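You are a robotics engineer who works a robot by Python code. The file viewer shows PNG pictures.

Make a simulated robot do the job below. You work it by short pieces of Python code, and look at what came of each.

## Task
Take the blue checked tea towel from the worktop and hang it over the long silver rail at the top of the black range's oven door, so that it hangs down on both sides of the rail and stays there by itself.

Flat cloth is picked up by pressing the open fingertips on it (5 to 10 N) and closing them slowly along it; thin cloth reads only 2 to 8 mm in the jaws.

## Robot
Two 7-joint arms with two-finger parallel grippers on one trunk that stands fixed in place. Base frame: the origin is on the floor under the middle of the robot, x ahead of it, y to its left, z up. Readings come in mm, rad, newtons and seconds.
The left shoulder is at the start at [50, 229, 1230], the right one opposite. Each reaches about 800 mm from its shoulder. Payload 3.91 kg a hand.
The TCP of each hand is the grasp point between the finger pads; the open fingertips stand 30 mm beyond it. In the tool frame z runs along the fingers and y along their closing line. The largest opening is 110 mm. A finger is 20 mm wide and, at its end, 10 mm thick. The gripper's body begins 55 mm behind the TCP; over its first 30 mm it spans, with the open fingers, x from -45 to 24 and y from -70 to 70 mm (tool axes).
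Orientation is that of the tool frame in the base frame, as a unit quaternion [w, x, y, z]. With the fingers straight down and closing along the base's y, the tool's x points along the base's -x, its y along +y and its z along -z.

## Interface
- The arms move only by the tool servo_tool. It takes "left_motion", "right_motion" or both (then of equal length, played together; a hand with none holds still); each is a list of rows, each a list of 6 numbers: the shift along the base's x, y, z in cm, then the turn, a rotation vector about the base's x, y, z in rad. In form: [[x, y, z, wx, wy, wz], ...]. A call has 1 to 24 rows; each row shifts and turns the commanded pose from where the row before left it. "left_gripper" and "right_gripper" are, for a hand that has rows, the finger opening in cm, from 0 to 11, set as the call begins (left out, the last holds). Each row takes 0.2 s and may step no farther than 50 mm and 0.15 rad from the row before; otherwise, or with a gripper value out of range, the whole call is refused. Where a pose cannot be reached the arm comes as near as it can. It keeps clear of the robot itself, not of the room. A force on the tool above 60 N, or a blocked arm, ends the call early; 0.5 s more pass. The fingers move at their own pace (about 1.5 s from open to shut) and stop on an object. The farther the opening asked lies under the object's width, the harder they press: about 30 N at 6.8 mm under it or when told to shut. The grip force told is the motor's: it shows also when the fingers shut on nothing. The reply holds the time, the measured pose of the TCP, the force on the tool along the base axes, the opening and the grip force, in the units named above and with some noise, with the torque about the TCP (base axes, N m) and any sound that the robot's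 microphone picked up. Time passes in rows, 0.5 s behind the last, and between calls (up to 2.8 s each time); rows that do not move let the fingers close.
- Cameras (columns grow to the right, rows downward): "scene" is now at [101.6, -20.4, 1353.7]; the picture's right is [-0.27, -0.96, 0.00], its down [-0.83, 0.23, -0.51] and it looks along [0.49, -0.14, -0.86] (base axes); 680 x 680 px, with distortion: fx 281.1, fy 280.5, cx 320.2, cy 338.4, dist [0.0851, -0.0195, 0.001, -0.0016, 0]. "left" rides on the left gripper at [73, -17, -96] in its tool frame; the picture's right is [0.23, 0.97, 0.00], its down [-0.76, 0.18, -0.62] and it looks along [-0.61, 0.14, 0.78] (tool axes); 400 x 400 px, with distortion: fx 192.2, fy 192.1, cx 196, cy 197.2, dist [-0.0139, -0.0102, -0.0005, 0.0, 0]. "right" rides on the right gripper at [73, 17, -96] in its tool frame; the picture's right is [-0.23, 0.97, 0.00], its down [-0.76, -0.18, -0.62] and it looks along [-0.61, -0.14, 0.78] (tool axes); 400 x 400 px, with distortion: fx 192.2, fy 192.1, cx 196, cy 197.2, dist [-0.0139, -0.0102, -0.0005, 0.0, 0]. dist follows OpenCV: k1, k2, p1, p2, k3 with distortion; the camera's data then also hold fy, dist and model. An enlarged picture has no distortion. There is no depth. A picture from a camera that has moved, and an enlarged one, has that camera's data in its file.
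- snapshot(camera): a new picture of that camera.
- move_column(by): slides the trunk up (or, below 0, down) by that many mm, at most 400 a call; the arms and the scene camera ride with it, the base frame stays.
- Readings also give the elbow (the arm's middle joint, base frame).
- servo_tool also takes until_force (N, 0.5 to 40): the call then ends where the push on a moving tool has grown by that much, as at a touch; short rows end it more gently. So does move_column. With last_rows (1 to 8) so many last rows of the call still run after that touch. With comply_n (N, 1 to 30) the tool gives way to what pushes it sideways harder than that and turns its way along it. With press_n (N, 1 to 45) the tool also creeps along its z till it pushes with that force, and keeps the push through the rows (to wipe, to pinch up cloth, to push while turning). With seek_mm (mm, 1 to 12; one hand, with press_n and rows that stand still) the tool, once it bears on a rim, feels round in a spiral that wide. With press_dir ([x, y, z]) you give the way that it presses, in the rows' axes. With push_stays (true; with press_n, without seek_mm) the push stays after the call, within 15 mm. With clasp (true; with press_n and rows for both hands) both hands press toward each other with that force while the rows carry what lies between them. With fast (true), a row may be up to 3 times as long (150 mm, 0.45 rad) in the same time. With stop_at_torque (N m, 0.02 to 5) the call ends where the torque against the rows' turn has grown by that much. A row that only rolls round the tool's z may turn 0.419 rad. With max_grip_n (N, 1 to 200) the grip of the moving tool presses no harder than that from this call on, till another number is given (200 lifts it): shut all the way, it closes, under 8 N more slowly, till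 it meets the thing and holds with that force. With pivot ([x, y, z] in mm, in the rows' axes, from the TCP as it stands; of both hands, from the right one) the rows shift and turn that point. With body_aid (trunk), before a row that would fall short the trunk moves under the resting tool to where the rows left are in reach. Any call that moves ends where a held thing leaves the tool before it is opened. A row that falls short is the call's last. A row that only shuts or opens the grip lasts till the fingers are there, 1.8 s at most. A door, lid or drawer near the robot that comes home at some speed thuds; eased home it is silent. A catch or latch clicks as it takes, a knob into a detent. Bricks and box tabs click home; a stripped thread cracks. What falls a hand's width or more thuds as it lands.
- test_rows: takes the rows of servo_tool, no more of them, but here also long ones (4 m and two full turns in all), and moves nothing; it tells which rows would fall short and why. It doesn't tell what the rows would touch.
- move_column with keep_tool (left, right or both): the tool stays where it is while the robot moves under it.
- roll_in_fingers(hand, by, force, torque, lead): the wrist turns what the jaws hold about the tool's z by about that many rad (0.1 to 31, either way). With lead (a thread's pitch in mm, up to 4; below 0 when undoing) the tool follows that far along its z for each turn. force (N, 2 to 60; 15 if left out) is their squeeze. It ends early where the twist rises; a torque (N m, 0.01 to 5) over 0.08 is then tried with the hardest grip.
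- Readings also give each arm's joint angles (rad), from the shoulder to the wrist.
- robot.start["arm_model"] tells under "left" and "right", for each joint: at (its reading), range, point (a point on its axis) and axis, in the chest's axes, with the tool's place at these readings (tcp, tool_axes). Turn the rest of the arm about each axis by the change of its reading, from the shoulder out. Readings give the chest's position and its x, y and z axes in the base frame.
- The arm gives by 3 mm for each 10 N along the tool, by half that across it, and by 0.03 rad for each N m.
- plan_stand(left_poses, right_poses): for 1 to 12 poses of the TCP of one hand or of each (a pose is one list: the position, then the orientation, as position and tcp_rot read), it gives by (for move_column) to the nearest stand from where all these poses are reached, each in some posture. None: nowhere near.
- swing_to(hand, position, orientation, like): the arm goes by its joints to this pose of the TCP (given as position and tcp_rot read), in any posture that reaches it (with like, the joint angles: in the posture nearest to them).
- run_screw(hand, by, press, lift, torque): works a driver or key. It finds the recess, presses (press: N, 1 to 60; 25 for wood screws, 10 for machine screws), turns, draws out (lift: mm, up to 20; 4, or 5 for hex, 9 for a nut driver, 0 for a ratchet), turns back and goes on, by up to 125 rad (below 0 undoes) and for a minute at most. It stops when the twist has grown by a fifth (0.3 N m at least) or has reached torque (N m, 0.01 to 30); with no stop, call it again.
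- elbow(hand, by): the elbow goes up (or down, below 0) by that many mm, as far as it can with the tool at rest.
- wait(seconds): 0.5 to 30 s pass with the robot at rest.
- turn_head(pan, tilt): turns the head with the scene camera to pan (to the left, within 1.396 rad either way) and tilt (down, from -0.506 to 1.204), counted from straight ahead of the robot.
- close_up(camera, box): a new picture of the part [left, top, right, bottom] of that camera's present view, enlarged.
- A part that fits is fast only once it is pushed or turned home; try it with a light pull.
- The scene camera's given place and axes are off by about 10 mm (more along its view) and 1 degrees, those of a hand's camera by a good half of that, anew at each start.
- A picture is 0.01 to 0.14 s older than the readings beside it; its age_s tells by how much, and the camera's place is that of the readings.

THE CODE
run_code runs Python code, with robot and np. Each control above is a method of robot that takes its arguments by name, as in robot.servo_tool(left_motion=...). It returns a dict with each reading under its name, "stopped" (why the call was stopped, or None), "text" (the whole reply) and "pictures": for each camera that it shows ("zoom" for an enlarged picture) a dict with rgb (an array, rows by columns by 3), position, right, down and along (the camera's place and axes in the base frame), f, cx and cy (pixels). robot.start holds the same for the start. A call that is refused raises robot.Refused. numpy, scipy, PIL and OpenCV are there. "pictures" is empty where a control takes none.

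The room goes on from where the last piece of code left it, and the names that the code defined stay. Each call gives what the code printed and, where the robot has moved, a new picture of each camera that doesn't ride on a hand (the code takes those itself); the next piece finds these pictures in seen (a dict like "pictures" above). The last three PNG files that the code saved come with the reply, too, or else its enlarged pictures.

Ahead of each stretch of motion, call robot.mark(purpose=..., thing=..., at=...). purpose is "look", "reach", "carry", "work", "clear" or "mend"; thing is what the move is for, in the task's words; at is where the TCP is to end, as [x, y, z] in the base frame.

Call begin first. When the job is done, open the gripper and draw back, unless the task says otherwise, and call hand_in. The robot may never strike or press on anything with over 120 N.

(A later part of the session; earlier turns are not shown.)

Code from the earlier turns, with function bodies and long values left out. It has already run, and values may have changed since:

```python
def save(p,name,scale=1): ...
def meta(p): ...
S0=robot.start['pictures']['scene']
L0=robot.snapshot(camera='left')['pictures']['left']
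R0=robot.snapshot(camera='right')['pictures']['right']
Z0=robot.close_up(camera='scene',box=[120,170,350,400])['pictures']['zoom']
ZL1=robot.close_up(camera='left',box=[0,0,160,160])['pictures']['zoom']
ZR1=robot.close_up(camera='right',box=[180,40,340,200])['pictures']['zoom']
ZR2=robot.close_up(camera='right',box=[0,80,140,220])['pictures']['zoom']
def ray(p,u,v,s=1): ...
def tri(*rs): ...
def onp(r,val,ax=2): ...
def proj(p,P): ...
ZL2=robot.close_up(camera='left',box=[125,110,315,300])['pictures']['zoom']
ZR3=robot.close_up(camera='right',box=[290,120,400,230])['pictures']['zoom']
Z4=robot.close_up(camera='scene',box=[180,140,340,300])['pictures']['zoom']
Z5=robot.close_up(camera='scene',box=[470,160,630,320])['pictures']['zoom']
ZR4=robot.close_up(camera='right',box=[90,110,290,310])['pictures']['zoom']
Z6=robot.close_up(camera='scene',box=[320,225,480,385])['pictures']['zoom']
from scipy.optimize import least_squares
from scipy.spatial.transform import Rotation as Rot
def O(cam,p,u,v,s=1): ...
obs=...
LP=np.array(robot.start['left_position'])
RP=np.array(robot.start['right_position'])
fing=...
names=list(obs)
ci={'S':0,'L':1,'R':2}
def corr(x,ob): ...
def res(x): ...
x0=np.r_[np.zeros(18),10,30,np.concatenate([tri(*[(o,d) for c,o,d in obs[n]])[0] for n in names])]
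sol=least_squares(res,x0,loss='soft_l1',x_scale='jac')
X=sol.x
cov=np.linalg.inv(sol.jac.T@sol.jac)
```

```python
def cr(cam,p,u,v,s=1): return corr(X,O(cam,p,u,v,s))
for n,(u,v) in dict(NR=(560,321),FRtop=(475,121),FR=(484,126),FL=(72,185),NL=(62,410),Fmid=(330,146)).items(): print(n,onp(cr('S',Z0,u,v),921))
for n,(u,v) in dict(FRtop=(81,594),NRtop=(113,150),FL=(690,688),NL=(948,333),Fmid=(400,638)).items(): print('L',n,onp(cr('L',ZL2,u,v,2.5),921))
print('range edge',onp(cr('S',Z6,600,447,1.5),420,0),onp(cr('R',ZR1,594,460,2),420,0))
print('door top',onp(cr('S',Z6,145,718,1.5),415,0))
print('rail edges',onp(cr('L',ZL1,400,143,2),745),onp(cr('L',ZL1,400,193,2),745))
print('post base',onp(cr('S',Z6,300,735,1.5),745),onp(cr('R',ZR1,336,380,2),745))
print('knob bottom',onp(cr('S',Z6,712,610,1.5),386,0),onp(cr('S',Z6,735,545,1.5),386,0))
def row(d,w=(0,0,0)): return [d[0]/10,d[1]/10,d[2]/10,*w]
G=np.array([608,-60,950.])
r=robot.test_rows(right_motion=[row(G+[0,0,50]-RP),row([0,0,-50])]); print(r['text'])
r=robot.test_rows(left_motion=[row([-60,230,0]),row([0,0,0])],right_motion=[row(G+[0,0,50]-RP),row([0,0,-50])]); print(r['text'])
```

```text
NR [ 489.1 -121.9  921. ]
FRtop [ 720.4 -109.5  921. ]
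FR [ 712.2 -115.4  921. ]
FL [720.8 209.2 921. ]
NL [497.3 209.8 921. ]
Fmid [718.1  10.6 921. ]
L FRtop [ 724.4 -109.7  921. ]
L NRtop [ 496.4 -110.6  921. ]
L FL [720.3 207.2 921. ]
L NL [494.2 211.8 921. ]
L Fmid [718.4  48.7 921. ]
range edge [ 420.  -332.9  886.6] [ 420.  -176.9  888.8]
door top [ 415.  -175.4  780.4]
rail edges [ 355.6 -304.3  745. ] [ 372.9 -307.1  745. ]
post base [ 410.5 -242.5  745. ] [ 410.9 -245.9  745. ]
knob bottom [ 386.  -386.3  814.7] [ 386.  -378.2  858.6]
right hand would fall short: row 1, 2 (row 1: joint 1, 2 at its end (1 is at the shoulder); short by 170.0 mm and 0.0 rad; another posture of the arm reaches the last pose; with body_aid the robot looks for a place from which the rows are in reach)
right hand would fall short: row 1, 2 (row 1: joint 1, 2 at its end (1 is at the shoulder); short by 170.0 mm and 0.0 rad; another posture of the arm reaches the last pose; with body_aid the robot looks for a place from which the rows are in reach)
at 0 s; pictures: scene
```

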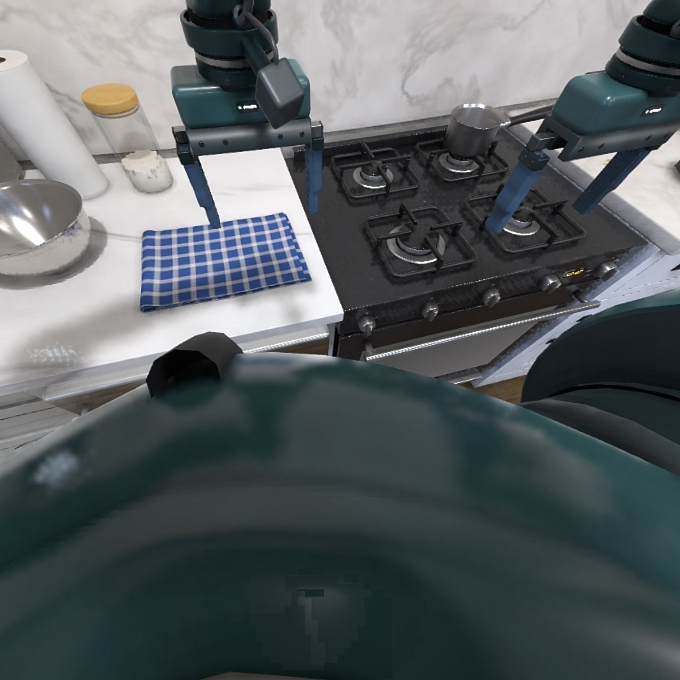

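```python
AM=robot.start['arm_model']; CH=np.array([0.5,-0.3,1229.8])
def fk(h,q,ch=CH):
    m=AM[h]; R=np.eye(3); t=np.zeros(3); pts=[]
    for i in range(7):
        p=np.array(m['point'][i]); a=np.array(m['axis'][i]); a=a/np.linalg.norm(a)
        pts.append(R@p+t+ch)
        Ri=Rot.from_rotvec(a*(q[i]-m['at'][i])).as_matrix()
        t=t+R@(p-Ri@p); R=R@Ri
    return R@np.array(m['tcp'])+t+ch, R@np.array(m['tool_axes']).T, np.array(pts)
RD=np.diag([-1.,1,-1])
def ik(h,P,Rt,q0,ch=CH,w=0.5):
    lo,hi=np.array(AM[h]['range']).T
    def f(q):
        p,R,_=fk(h,q,ch); return np.r_[p-P,300*Rot.from_matrix(R@Rt.T).as_rotvec(),w*(q-q0)]
    s=least_squares(f,np.clip(q0,lo+.03,hi-.03),bounds=(lo+.02,hi-.02)); return s.x,np.linalg.norm(s.fun[:6])
rng=np.random.default_rng(0); lo,hi=np.array(AM['right']['range']).T
for k in range(14):
    q,e=ik('right',G+[0,0,50],RD,rng.uniform(lo,hi))
    if e<2: print(np.round(q,2),np.round(fk('right',q)[2][3]))
def path(pts,start): 
    out=[];p=np.array(start,float)
    for q in pts: out.append(row(np.array(q)-p)); p=np.array(q,float)
    return out
for via in ([380,-372,1030],[450,-330,1030],[350,-250,1000],[520,-372,1030],[324,-372,980]):
    r=robot.test_rows(left_motion=[row([-60,230,0]),row([0,0,0]),row([0,0,0])],right_motion=path([via,G+[0,0,50],G],RP)); print(via,r['text'])
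print(robot.plan_stand(right_poses=[[*G,0,0,1,0],[600,-100,1220,0,0,1,0]])['text'])
```

```text
[ 1.76 -0.05 -2.36  0.73  2.33 -1.24  0.56] [ 357. -201. 1275.]
[ 1.4   0.05 -1.3   0.73 -1.88  1.62 -2.49] [ 357. -226. 1182.]
[ 1.5   0.07 -1.57  0.73 -1.62  1.52 -2.47] [ 360. -230. 1208.]
[ 1.14 -0.22 -0.25  0.73  0.14 -1.87  0.35] [ 332. -157. 1120.]
[ 1.13 -0.38  0.18  0.73  2.8   1.85 -2.97] [ 320. -117. 1124.]
[ 1.22 -0.06 -0.74  0.73  0.68 -1.79  0.53] [ 346. -198. 1139.]
[ 1.28 -0.   -0.95  0.73  0.91 -1.74  0.59] [ 351. -212. 1153.]
[380, -372, 1030] right hand would fall short: row 2, 3 (row 2: joint 1, 2 at its end (1 is at the shoulder); short by 176.0 mm and 0.0 rad; another posture of the arm reaches the last pose; with body_aid the robot looks for a place from which the rows are in reach)
[450, -330, 1030] right hand would fall short: row 2, 3 (row 2: joint 1, 2 at its end (1 is at the shoulder); short by 179.0 mm and 0.0 rad; another posture of the arm reaches the last pose; with body_aid the robot looks for a place from which the rows are in reach)
[350, -250, 1000] right hand would fall short: row 2, 3 (row 2: joint 1, 2 at its end (1 is at the shoulder); short by 184.0 mm and 0.0 rad; another posture of the arm reaches the last pose; with body_aid the robot looks for a place from which the rows are in reach)
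[520, -372, 1030] right hand would fall short: row 2, 3 (row 2: joint 1, 2 at its end (1 is at the shoulder); short by 213.0 mm and 0.0 rad; another posture of the arm reaches the last pose; with body_aid the robot looks for a place from which the rows are in reach)
[324, -372, 980] right hand would fall short: row 2, 3 (row 2: joint 1, 2 at its end (1 is at the shoulder); short by 185.0 mm and 0.0 rad; another posture of the arm reaches the last pose; with body_aid the robot looks for a place from which the rows are in reach)
by: None
at 0 s; pictures: scene
```

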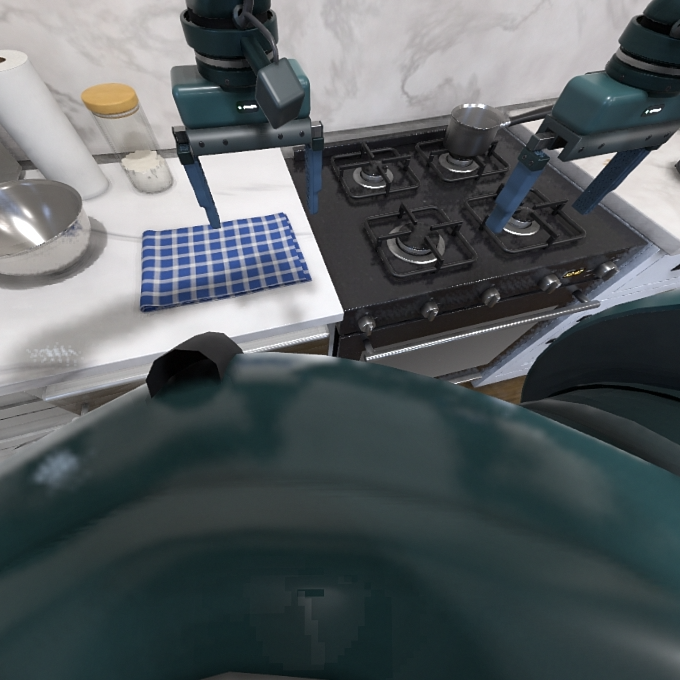

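```python
q0=np.array(robot.start['right_joint angles'])
qg,e=ik('right',G+[0,0,45],RD,np.array([1.65,0.05,-1.9,.73,-1.3,1.4,-2.45])); print(np.round(qg,2),e)
for s in np.linspace(0,1,11):
    p,R,pts=fk('right',q0+(qg-q0)*s); print(round(s,1),np.round(p),np.round(R[:,2],2),np.round(R[:,0],2),'elb',np.round(pts[3]),'wr',np.round(pts[5]))
def Rz(a): return Rot.from_rotvec([0,0,a]).as_matrix()
def Ry(a): return Rot.from_rotvec([0,a,0]).as_matrix()
q=qg
for P,Rt in [(G,RD),([590,-50,1080],RD),([540,-80,1220],RD),([480,-250,1230],Rz(-.8)@RD),([400,-420,1230],Rz(-1.57)@RD),([340,-470,1200],Rz(-1.57)@RD),([378,-470,1050],Rz(-1.57)@RD),([378,-470,920],Rz(-1.57)@RD),([320,-470,830],Ry(-.3)@Rz(-1.57)@RD),([275,-470,770],Ry(-.7)@Rz(-1.57)@RD),([220,-470,830],Ry(-.7)@Rz(-1.57)@RD)]:
    q,e=ik('right',np.array(P,float),Rt,q); print(P,np.round(q,2),round(e,1),np.round(fk('right',q)[2][3]))
print(robot.test_rows(left_motion=[row([-35,195,0],[0,0,-.5])])['text'])
```

```text
[ 1.61  0.04 -1.9   0.73 -1.3   1.38 -2.49] 0.00010275965159243186
0.0 [ 325. -372. 1165.] [-0. -0. -1.] [-1. -0.  0.] elb [  65. -522. 1333.] wr [ 325. -372. 1355.]
0.1 [ 346. -395. 1134.] [ 0.03  0.22 -0.98] [-0.99  0.16  0.01] elb [  61. -536. 1276.] wr [ 341. -436. 1320.]
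0.2 [ 372. -399. 1092.] [ 0.03  0.4  -0.92] [-0.96  0.26  0.08] elb [  75. -539. 1219.] wr [ 366. -475. 1266.]
0.3 [ 403. -379. 1046.] [ 0.01  0.54 -0.84] [-0.94  0.29  0.17] elb [ 106. -529. 1170.] wr [ 400. -482. 1205.]
0.4 [ 436. -336. 1004.] [-0.04  0.64 -0.77] [-0.93  0.26  0.27] elb [ 148. -508. 1134.] wr [ 444. -457. 1150.]
0.5 [ 467. -278.  971.] [-0.12  0.67 -0.73] [-0.92  0.2   0.34] elb [ 198. -476. 1113.] wr [ 490. -405. 1110.]
0.6 [ 493. -214.  948.] [-0.2   0.64 -0.74] [-0.92  0.13  0.37] elb [ 249. -436. 1110.] wr [ 532. -336. 1089.]
0.7 [ 515. -156.  937.] [-0.26  0.55 -0.79] [-0.93  0.08  0.36] elb [ 296. -388. 1124.] wr [ 565. -260. 1088.]
0.8 [ 539. -110.  937.] [-0.26  0.4  -0.88] [-0.95  0.05  0.3 ] elb [ 332. -336. 1153.] wr [ 588. -186. 1104.]
0.9 [569. -79. 954.] [-0.18  0.21 -0.96] [-0.98  0.03  0.19] elb [ 355. -280. 1192.] wr [ 602. -119. 1137.]
1.0 [608. -60. 995.] [ 0. -0. -1.] [-1.  0. -0.] elb [ 361. -224. 1235.] wr [ 608.  -60. 1185.]
[608. -60. 950.] [ 1.53  0.02 -1.92  0.67 -1.32  1.32 -2.51] 0.0 [ 360. -216. 1209.]
[590, -50, 1080] [ 1.77  0.09 -1.85  0.87 -1.25  1.5  -2.4 ] 0.0 [ 356. -238. 1285.]
[540, -80, 1220] [ 2.03  0.25 -1.77  1.09 -1.14  1.71 -2.31] 0.0 [ 326. -286. 1361.]
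[480, -250, 1230] [ 2.2   0.76 -1.89  1.52 -1.13  1.73 -1.63] 0.0 [ 246. -430. 1365.]
[400, -420, 1230] [ 2.36  1.24 -1.94  1.66 -1.29  1.93 -1.15] 0.0 [ 138. -517. 1308.]
[340, -470, 1200] [ 2.91  1.48 -2.45  1.81 -1.37  1.99 -1.25] 0.0 [  75. -537. 1265.]
[378, -470, 1050] [ 2.53  1.49 -2.55  1.82 -1.51  1.53 -1.28] 0.0 [  85. -537. 1250.]
[378, -470, 920] [ 2.08  1.38 -2.55  1.74 -1.56  1.09 -1.26] 0.0 [ 118. -532. 1249.]
[320, -470, 830] [ 1.78  1.61 -2.55  1.9  -2.09  0.59 -1.01] 0.0 [  52. -540. 1213.]
[275, -470, 770] [ 1.58  1.8  -2.55  1.89 -2.84  0.14 -0.49] 61.7 [  -9. -534. 1213.]
[220, -470, 830] [ 1.62  2.14 -2.55  2.06 -2.84  0.15 -0.76] 13.1 [-107. -496. 1206.]
every row is in reach
at 0 s; pictures: scene
```

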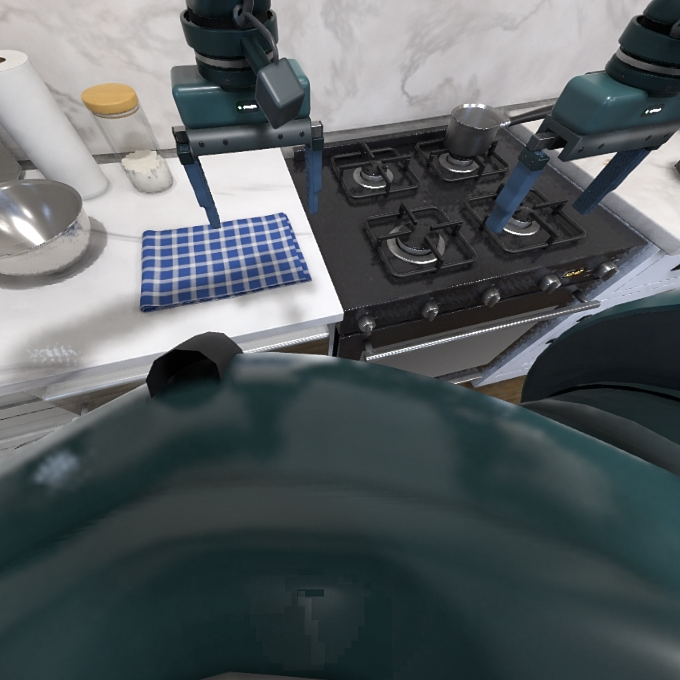

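```python
for T in ([570,-100,1100],[590,-75,1090],[540,-130,1110]):
  for like in ([1.65,0.05,-1.9,.73,-1.3,1.4,-2.45],[1.5,0.2,-1.4,1.0,-1.6,1.7,-2.4]):
    qs,e=ik('right',np.array(T,float),RD,np.array(like)); mz=1e9;my=-1e9
    for s in np.linspace(0,1,41):
        p,R,pts=fk('right',q0+(qs-q0)*s)
        for sy in (-65,65): 
            f=p+R@np.array([0,sy,30]); mz=min(mz,f[2]); my=max(my,f[1])
    print(T,np.round(qs,2),round(e,1),'min finger z',round(mz),'max y',round(my),'elbow',np.round(fk('right',qs)[2][3]))
```

```text
[570, -100, 1100] [ 1.84  0.28 -1.86  1.12 -1.25  1.5  -2.36] 0.0 min finger z 983 max y -35 elbow [ 344. -298. 1305.]
[570, -100, 1100] [ 1.59  0.3  -1.39  1.12 -1.63  1.74 -2.33] 0.0 min finger z 987 max y -35 elbow [ 353. -301. 1239.]
[590, -75, 1090] [ 1.79  0.16 -1.86  0.93 -1.25  1.51 -2.42] 0.0 min finger z 961 max y -10 elbow [ 353. -260. 1292.]
[590, -75, 1090] [ 1.59  0.17 -1.41  0.93 -1.65  1.71 -2.39] 0.0 min finger z 967 max y -10 elbow [ 359. -263. 1239.]
[540, -130, 1110] [ 1.89  0.43 -1.86  1.33 -1.25  1.5  -2.3 ] 0.0 min finger z 1004 max y -64 elbow [ 327. -342. 1316.]
[540, -130, 1110] [ 1.59  0.44 -1.37  1.33 -1.61  1.78 -2.26] 0.0 min finger z 1008 max y -65 elbow [ 339. -345. 1239.]
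at 0 s; pictures: none, as the robot has not moved
```

```python
def show(r): print(r['text'])
robot.mark(purpose='clear',thing='room for the right arm to reach the tea towel',at=[380,151,1168])
w=np.array([.5,1,1.25,1.25,1,.5]); w/=w.sum()
r=robot.servo_tool(left_motion=[row(np.array([-35,195,0])*k,[0,0,-.5*k]) for k in w]); print(r['stopped'],r['left_position'],r['left_elbow'])
robot.mark(purpose='reach',thing='blue checked tea towel',at=[570,-100,1100])
r=robot.swing_to(hand='right',position=[570,-100,1100],orientation=[0,0,1,0],like=[1.59,0.3,-1.39,1.12,-1.63,1.74,-2.33]); show(r)
R1=robot.snapshot(camera='right')['pictures']['right']; save(R1,'R1.png',2)
L1=robot.snapshot(camera='left')['pictures']['left']; save(L1,'L1.png',2)
```

```text
None [378.5, 150.4, 1167.8] [275.4, 426.4, 1307.4]
t: 5.2
left_position: [380.7, 151.3, 1167.5]
left_tcp_rot: [-0.001, 0.247, 0.969, 0.001]
left_wrist_force: [0.4, -0.6, 0.5]
left_torque: [0.02, 0.0, -0.02]
left_gripper_width: 109.9
left_finger_force: 0.1
left_joint angles: [1.888, 0.757, -1.52, 2.007, -1.244, 1.717, -2.365]
left_elbow: [276.4, 425.6, 1309.2]
right_position: [569.9, -100.1, 1099.9]
right_tcp_rot: [0.0, -0.001, 1.0, 0.001]
right_wrist_force: [-0.5, 0.1, 0.0]
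right_torque: [-0.01, 0.03, 0.02]
right_gripper_width: 110.2
right_finger_force: 0.1
right_joint angles: [1.583, 0.297, -1.388, 1.112, -1.641, 1.744, -2.334]
right_elbow: [353.2, -302.8, 1239.4]
trunk travel left (down, up): [-450.0, 53.0]
chest position: [-0.3, 1.1, 1232.0]
chest axes: [[1.0, 0.0, 0.0], [0.0, 1.0, 0.0002], [0.0, -0.0002, 1.0]]
head pan, tilt: [-0.276, 1.035]
at 5 s; pictures: scene, R1.png, L1.png
```

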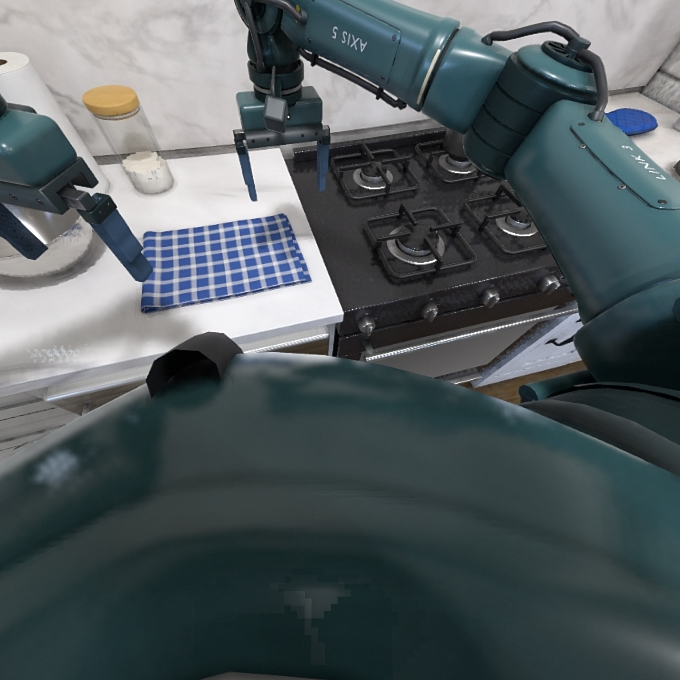

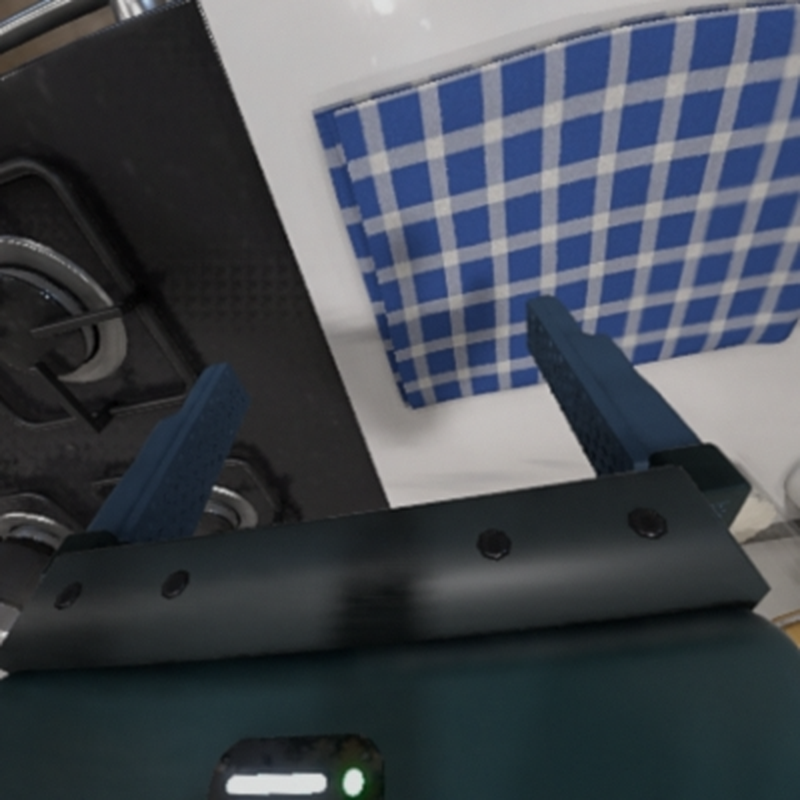

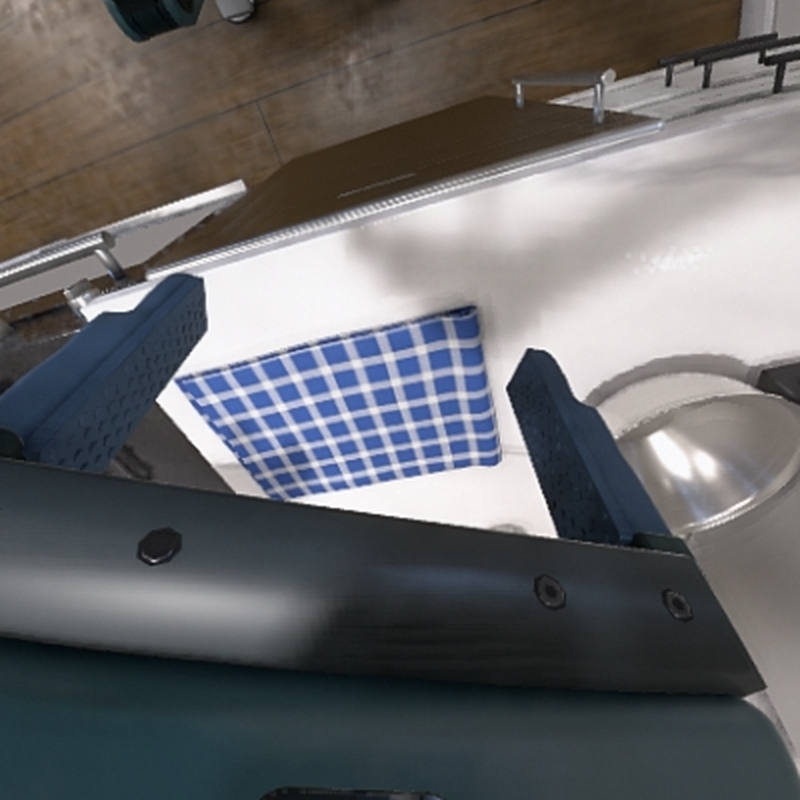

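```python
def axes(p): return np.array([p['right'],p['down'],p['along']]).T
base={'S':S0,'L':L0,'R':R0}
def fix(cam,p):
    k=ci[cam]*6; A0=axes(base[cam]); A=axes(p); M=A@np.linalg.inv(A0)
    q=dict(p); q['position']=np.array(p['position'])+M@X[k:k+3]
    An=M@Rot.from_rotvec(X[k+3:k+6]).as_matrix()@A0
    q['right'],q['down'],q['along']=An.T; return q
f=fix('R',R1)
for n,(u,v) in dict(NR=(314,113),NRtop=(333,112),FRtop=(413,408),t11=(379,163),t31=(397,270),t61=(420,385)).items(): print(n,onp(ray(f,u,v,2),920))
print(tri(ray(f,379,163,2),cr('S',Z4,722,815,1.5),cr('R',ZR3,487,520,2.5)),tri(ray(f,413,408,2),cr('S',Z4,654,449,1.5)))
print(robot.test_rows(right_motion=path([[604,-64,1000],[608,-61,960],[608,-61,940]],r['right_position']))['text'])
```

```text
NR [ 493.8 -120.7  920. ]
NRtop [ 495.9 -110.   920. ]
FRtop [ 723.2 -107.7  920. ]
t11 [526.7 -90.5 920. ]
t31 [594.1 -94.2 920. ]
t61 [698.7 -96.6 920. ]
(array([526.8, -91.4, 921.8]), [1.0, 0.5, 0.5]) (array([ 723.4, -108.7,  919.6]), [1.0, 1.0])
every row is in reach
at 5 s; pictures: scene
```

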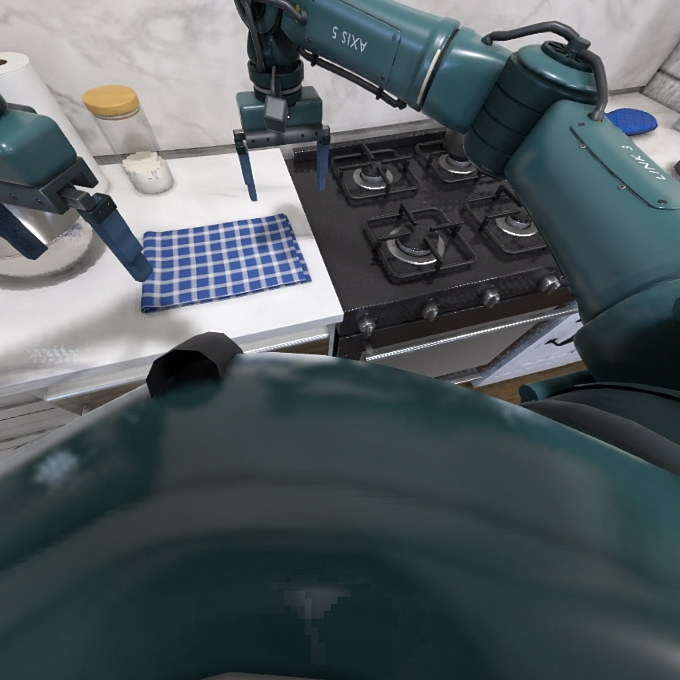

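```python
from scipy.interpolate import CubicSpline, PchipInterpolator
cmd=np.array([570,-100,1100.])
robot.mark(purpose='reach',thing='blue checked tea towel',at=[609,-61,947])
pts=[[576,-94,1085],[588,-82,1058],[600,-70,1026],[607,-63,996],[609,-61,975],[609,-61,964]]
r=robot.servo_tool(right_motion=path(pts,cmd),right_gripper=6.6); print(r['stopped'],r['right_position'],r['right_gripper_width'],r['right_wrist_force'])
r=robot.servo_tool(right_motion=[row([0,0,-3])]*9,until_force=4); show(r)
R2=robot.snapshot(camera='right')['pictures']['right']; save(R2,'R2.png',2)
Z=robot.close_up(camera='scene',box=[200,180,340,320])['pictures']['zoom']; save(Z,'Z.png')
```

```text
None [608.4, -62.3, 962.7] 66.6 [-0.1, 0.5, 0.0]
t: 8.5
left_position: [380.3, 151.4, 1167.9]
left_tcp_rot: [0.0, 0.249, 0.969, 0.001]
left_wrist_force: [0.1, 0.1, -0.1]
left_torque: [-0.02, 0.03, -0.02]
left_gripper_width: 109.9
left_finger_force: 0.2
left_joint angles: [1.89, 0.757, -1.52, 2.007, -1.243, 1.717, -2.365]
left_elbow: [278.3, 430.1, 1307.5]
right_position: [609.1, -62.3, 956.1]
right_tcp_rot: [-0.001, 0.0, 1.0, -0.002]
right_wrist_force: [0.4, -0.7, 1.4]
right_torque: [-0.09, 0.01, -0.02]
right_gripper_width: 56.7
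right_finger_force: 0.3
right_joint angles: [1.388, 0.037, -1.491, 0.661, -1.745, 1.475, -2.515]
right_elbow: [354.0, -221.1, 1177.3]
right joints allow a turn about the tool's z of: [5.585, -0.349]
trunk travel left (down, up): [-453.0, 50.0]
chest position: [-0.8, 1.3, 1231.9]
chest axes: [[1.0, 0.0, 0.0005], [0.0, 1.0, 0.0], [-0.0005, 0.0, 1.0]]
head pan, tilt: [-0.276, 1.035]
stopped in row 6 (right hand): the force on the tool changed by as much as was asked; the commanded pose now lies on the row's line, as far along as the tool got
at 9 s; pictures: scene, R2.png, Z.png
```

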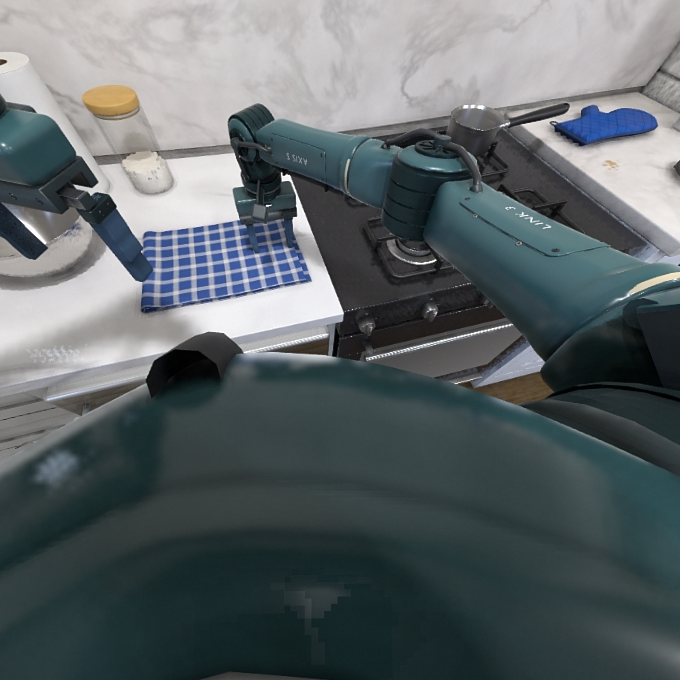

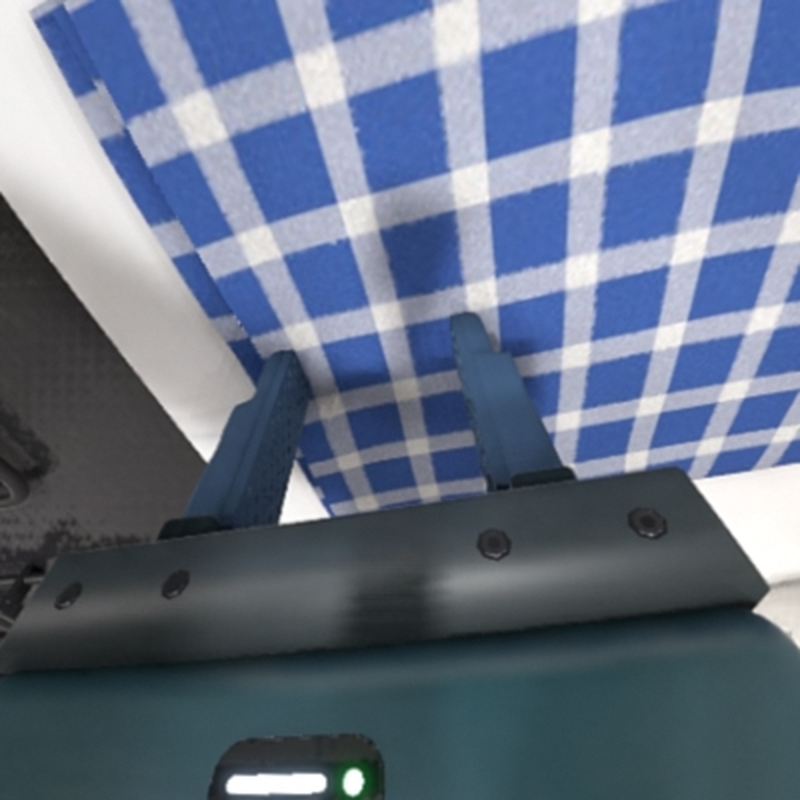

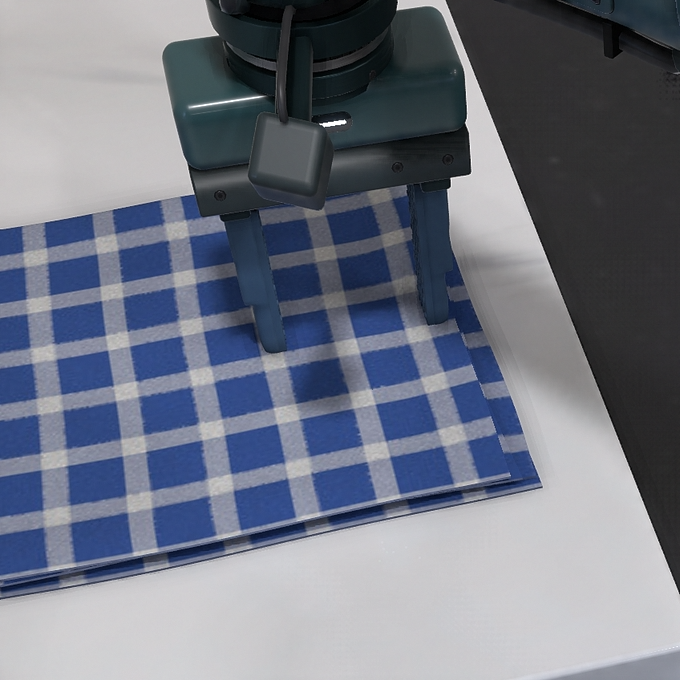

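```python
def brief(r): print(r['t'],r['stopped'],'pos',r['right_position'],'rot',r['right_tcp_rot'],'F',r['right_wrist_force'],'T',r['right_torque'],'w',r['right_gripper_width'],'g',r['right_finger_force'])
Zr=[0,0,0,0,0,0]
robot.mark(purpose='work',thing='pinch up the blue checked tea towel',at=[609,-62,950])
r=robot.servo_tool(right_motion=[Zr]*5,press_n=7); brief(r); print(r['text'].splitlines()[-1])
R3=robot.snapshot(camera='right')['pictures']['right']; save(R3,'R3.png',2)
Z=robot.close_up(camera='scene',box=[220,200,330,310])['pictures']['zoom']; save(Z,'Z.png')
```

```text
9.8 None pos [609.4, -61.3, 955.6] rot [0.002, -0.001, 1.0, -0.002] F [-0.3, 0.8, 7.2] T [-0.22, 0.0, 0.01] w 65.6 g 0.2
head pan, tilt: [-0.276, 1.035]
at 10 s; pictures: scene, R3.png, Z.png
```

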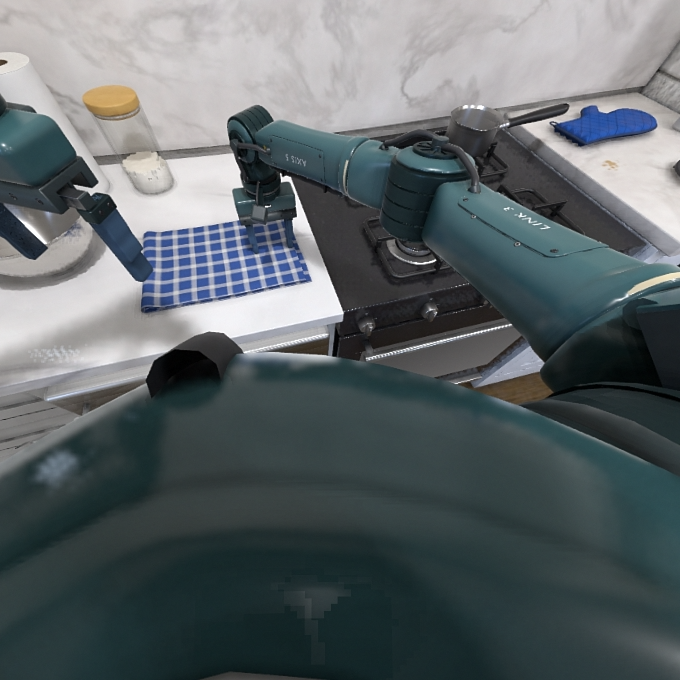

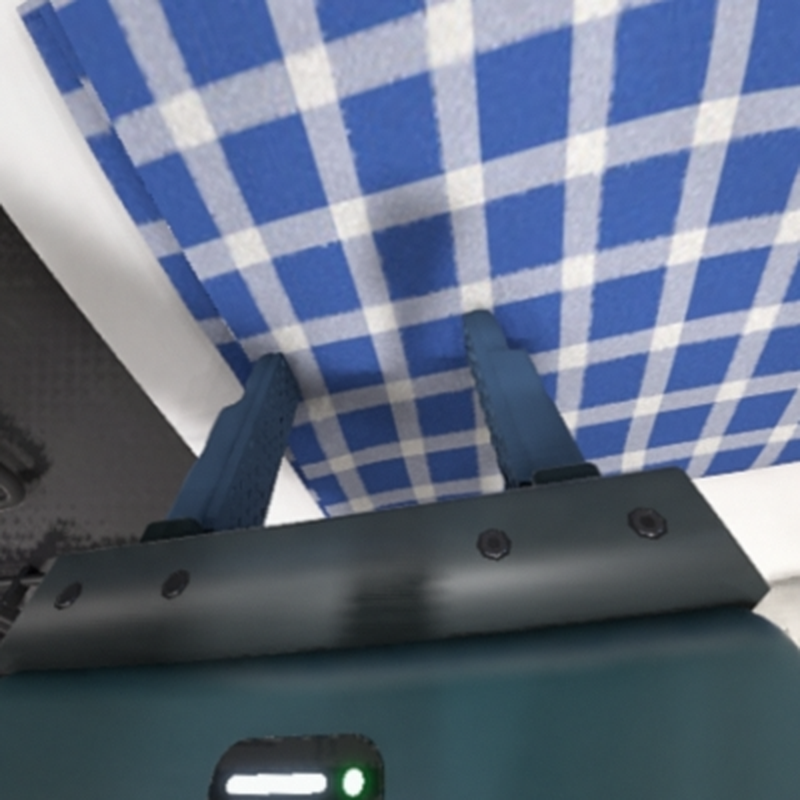

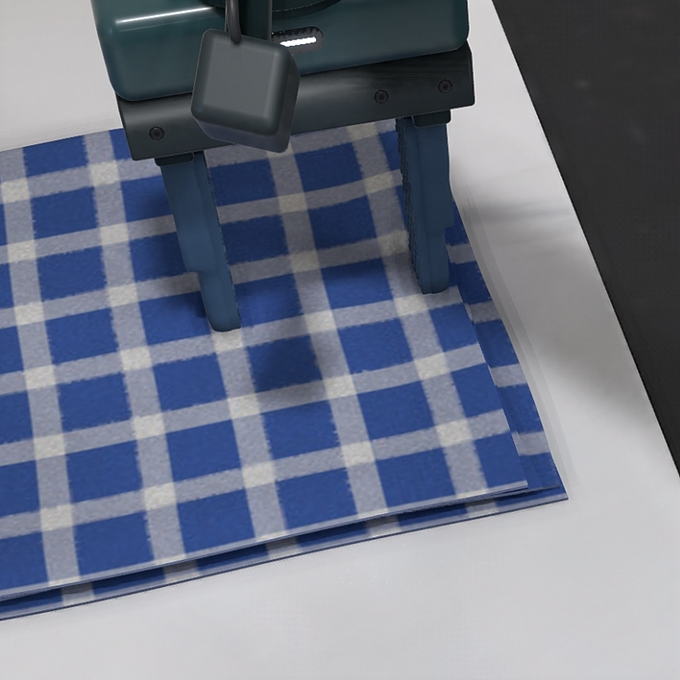

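```python
ZA=robot.close_up(camera='right',box=[110,110,290,290])['pictures']['zoom']; save(ZA,'ZA.png',2.5)
ZB=robot.close_up(camera='scene',box=[243,222,307,286])['pictures']['zoom']; save(ZB,'ZB.png',1.5)
ZC=robot.close_up(camera='left',box=[85,175,175,265])['pictures']['zoom']; save(ZC,'ZC.png',2.5)
```

```text
at 10 s; pictures: ZA.png, ZB.png, ZC.png
```

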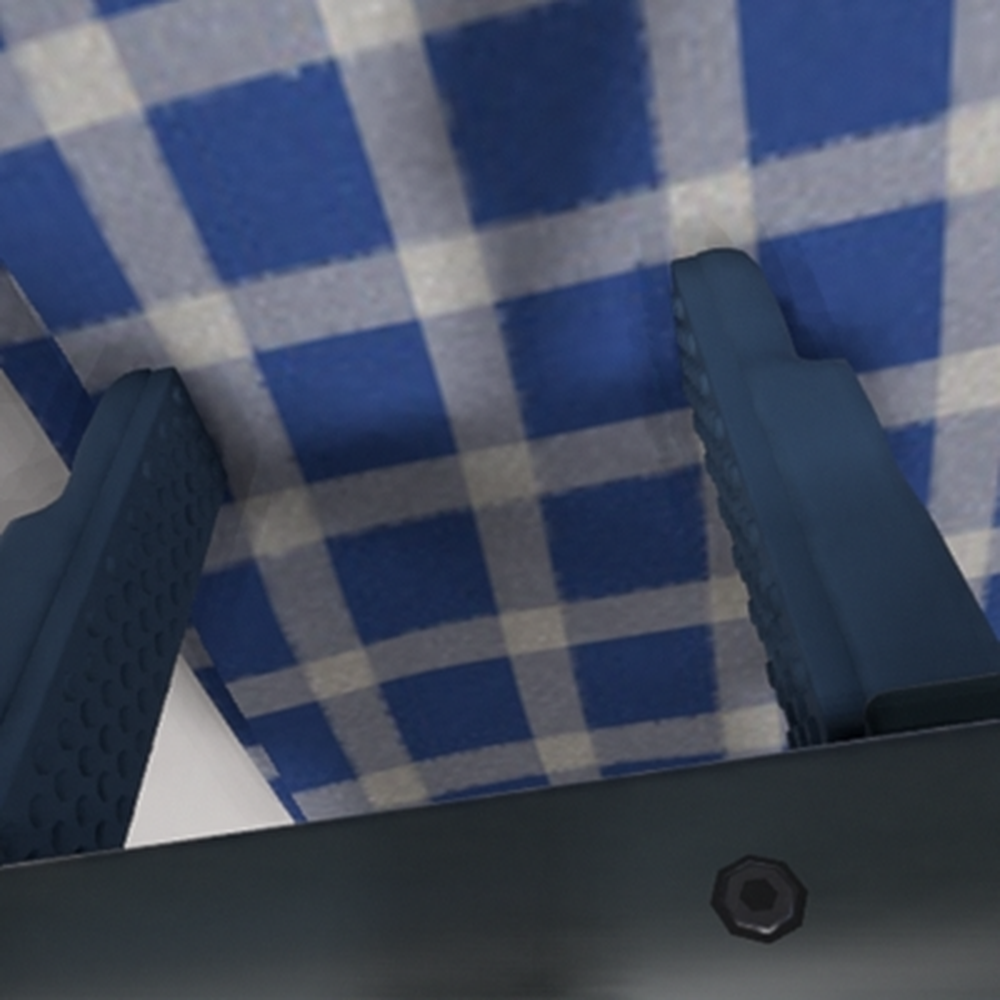

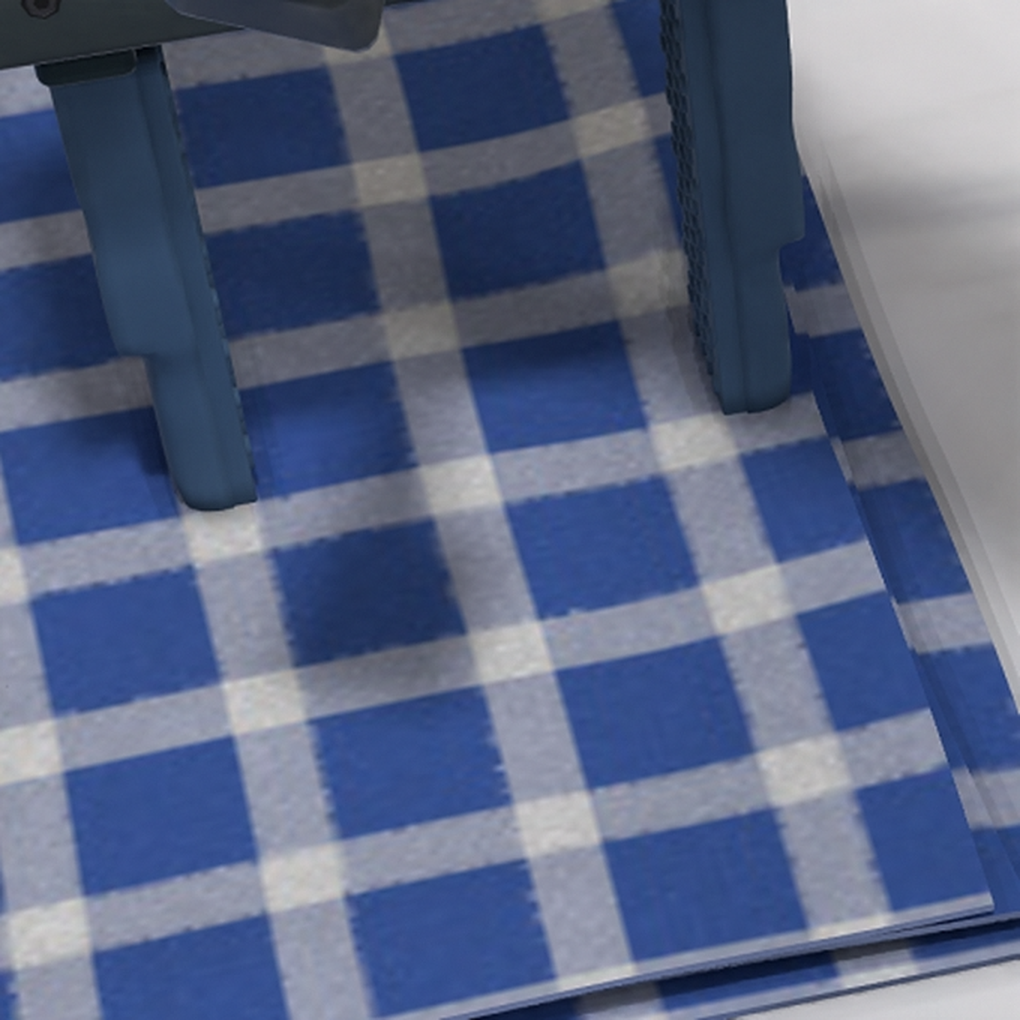

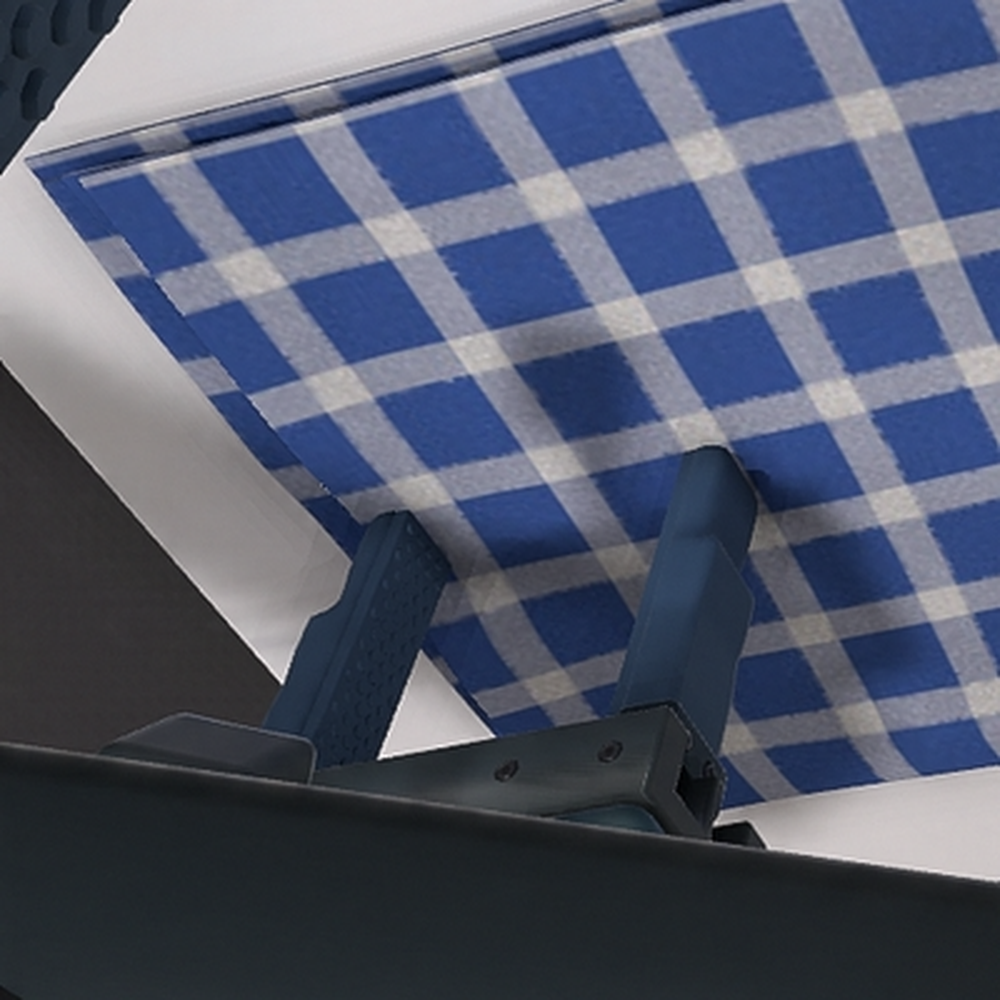

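```python
fa,fb,fc=fix('R',ZA),fix('S',ZB),fix('L',ZC)
for n,a,b,c in [('t31',(197,331),(697,440),(419,493)),('t32',(447,275),(461,484),(557,462)),('t33',(712,213),(225,530),(700,432)),('t41',(285,520),(650,283),(492,590)),('t42',(500,473),(422,330),(622,565)),('t21',(78,78),(748,597),(343,388)),('tipO',(175,370),(724,412),(408,512)),('tipI',(673,262),(256,500),(682,455))]:
    print(n,tri(ray(fa,*a,2.5),ray(fb,*b,1.5),ray(fc,*c,2.5)),tri(ray(fa,*a,2.5),ray(fc,*c,2.5)))
```

```text
t31 (array([595.4, -91.2, 920.8]), [1.3, 0.6, 1.2]) (array([595.5, -91.3, 921.1]), [1.2, 1.2])
t32 (array([594.4, -56.5, 921.4]), [1.7, 0.5, 1.3]) (array([593.7, -55.9, 923. ]), [1.4, 1.4])
t33 (array([593.6, -22.4, 921.7]), [1.7, 0.9, 0.8]) (array([593. , -21.8, 923.2]), [1.1, 1.1])
t41 (array([629.4, -91.1, 920.7]), [1.8, 0.6, 1.3]) (array([627. , -89.2, 924. ]), [1.4, 1.4])
t42 (array([627.1, -56.7, 922.2]), [1.7, 1.3, 0.8]) (array([624.9, -55.3, 925.6]), [0.9, 0.9])
t21 (array([561.5, -91.1, 921.6]), [0.5, 0.1, 0.6]) (array([561.6, -91.4, 921.1]), [0.5, 0.5])
tipO (array([600.1, -96.3, 921.1]), [1.4, 0.9, 1.3]) (array([600.6, -96.8, 920.9]), [1.3, 1.3])
tipI (array([598. , -28. , 922.7]), [2.0, 1.3, 1.1]) (array([597.3, -27.5, 924.9]), [1.4, 1.4])
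at 10 s; pictures: none, as the robot has not moved
```

```python
r=robot.servo_tool(right_motion=[[0,0,0,-0.018,0,0],Zr,Zr,Zr],press_n=8); brief(r)
```

```text
10.8 None pos [609.4, -60.9, 955.4] rot [0.003, -0.001, 1.0, -0.008] F [0.0, 1.1, 8.2] T [0.04, 0.01, -0.05] w 65.6 g 0.1
at 11 s; pictures: scene
```

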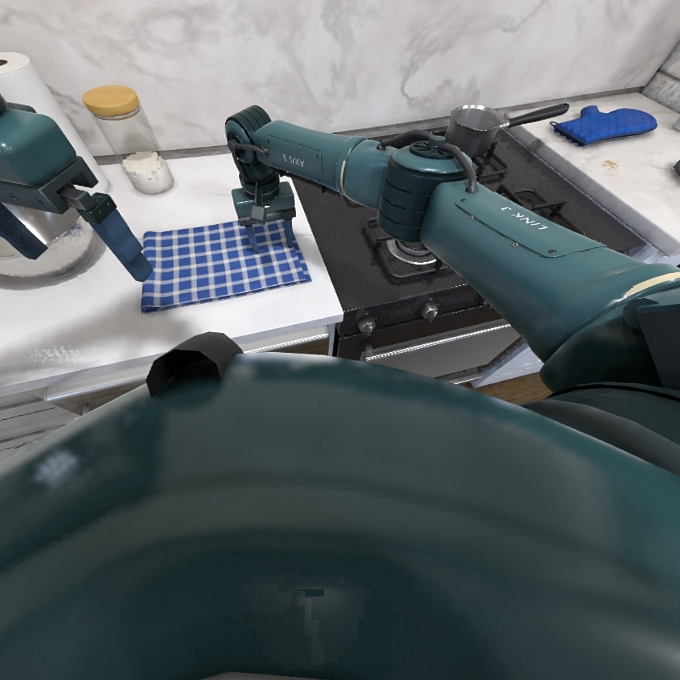

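```python
r=robot.servo_tool(right_motion=[Zr]*3,press_n=8,right_gripper=3.8); brief(r)
R4=robot.snapshot(camera='right')['pictures']['right']; save(R4,'R4.png',2)
Z=robot.close_up(camera='scene',box=[220,200,330,310])['pictures']['zoom']; save(Z,'Z.png',1.4)
```

```text
12.7 None pos [609.6, -62.2, 954.7] rot [0.0, -0.002, 1.0, -0.008] F [0.0, -0.1, 8.1] T [-0.09, -0.03, -0.03] w 37.9 g 2.1
at 13 s; pictures: scene, R4.png, Z.png
```

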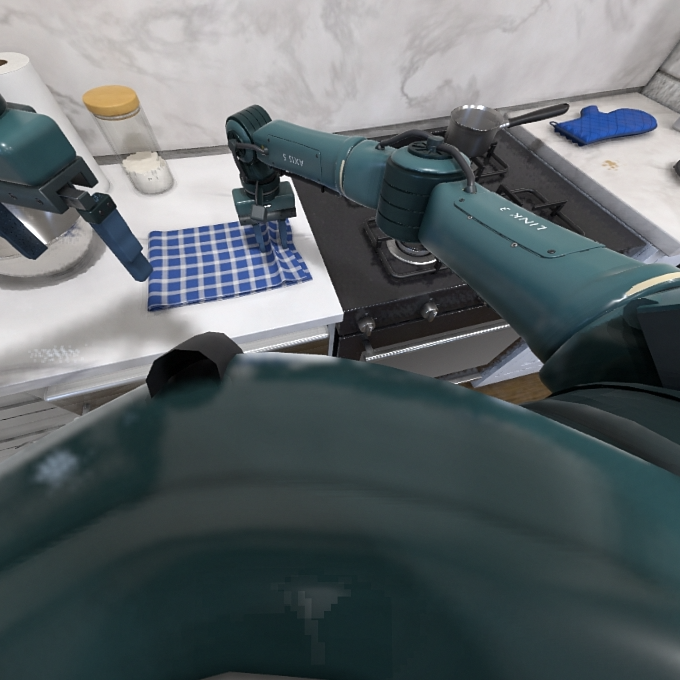

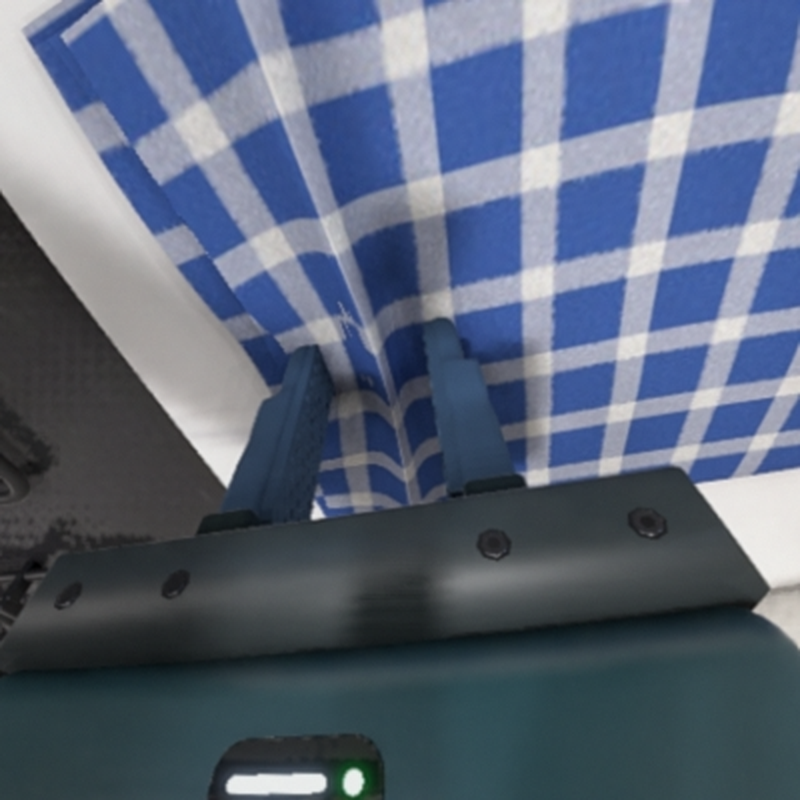

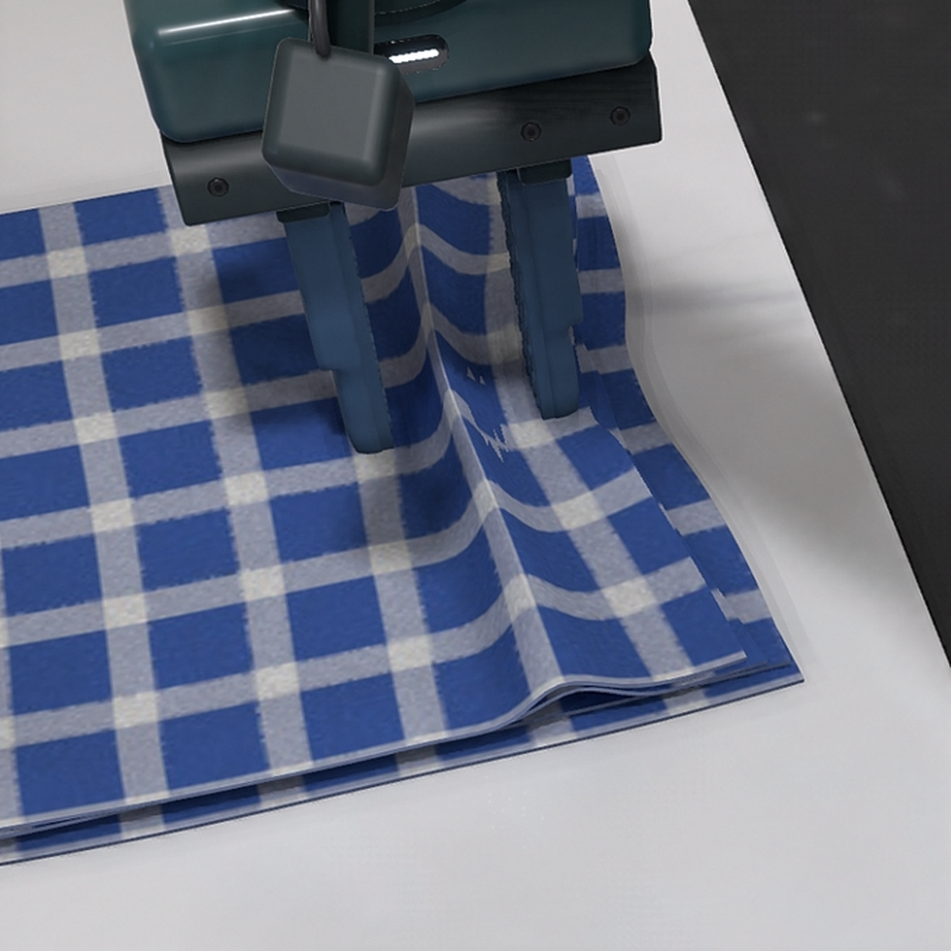

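```python
r=robot.servo_tool(right_motion=[Zr]*4,press_n=8,right_gripper=0); brief(r)
R5=robot.snapshot(camera='right')['pictures']['right']; save(R5,'R5.png',2)
Z=robot.close_up(camera='scene',box=[220,200,330,310])['pictures']['zoom']; save(Z,'Z.png',1.4)
ZC=robot.close_up(camera='left',box=[85,165,185,265])['pictures']['zoom']; save(ZC,'ZC.png',2.5)
```

```text
14.3 None pos [609.5, -62.6, 954.8] rot [0.001, 0.0, 1.0, -0.013] F [0.4, -1.6, 7.9] T [-0.05, 0.11, 0.02] w 10.5 g 28.2
at 14 s; pictures: scene, R5.png, Z.png, ZC.png
```

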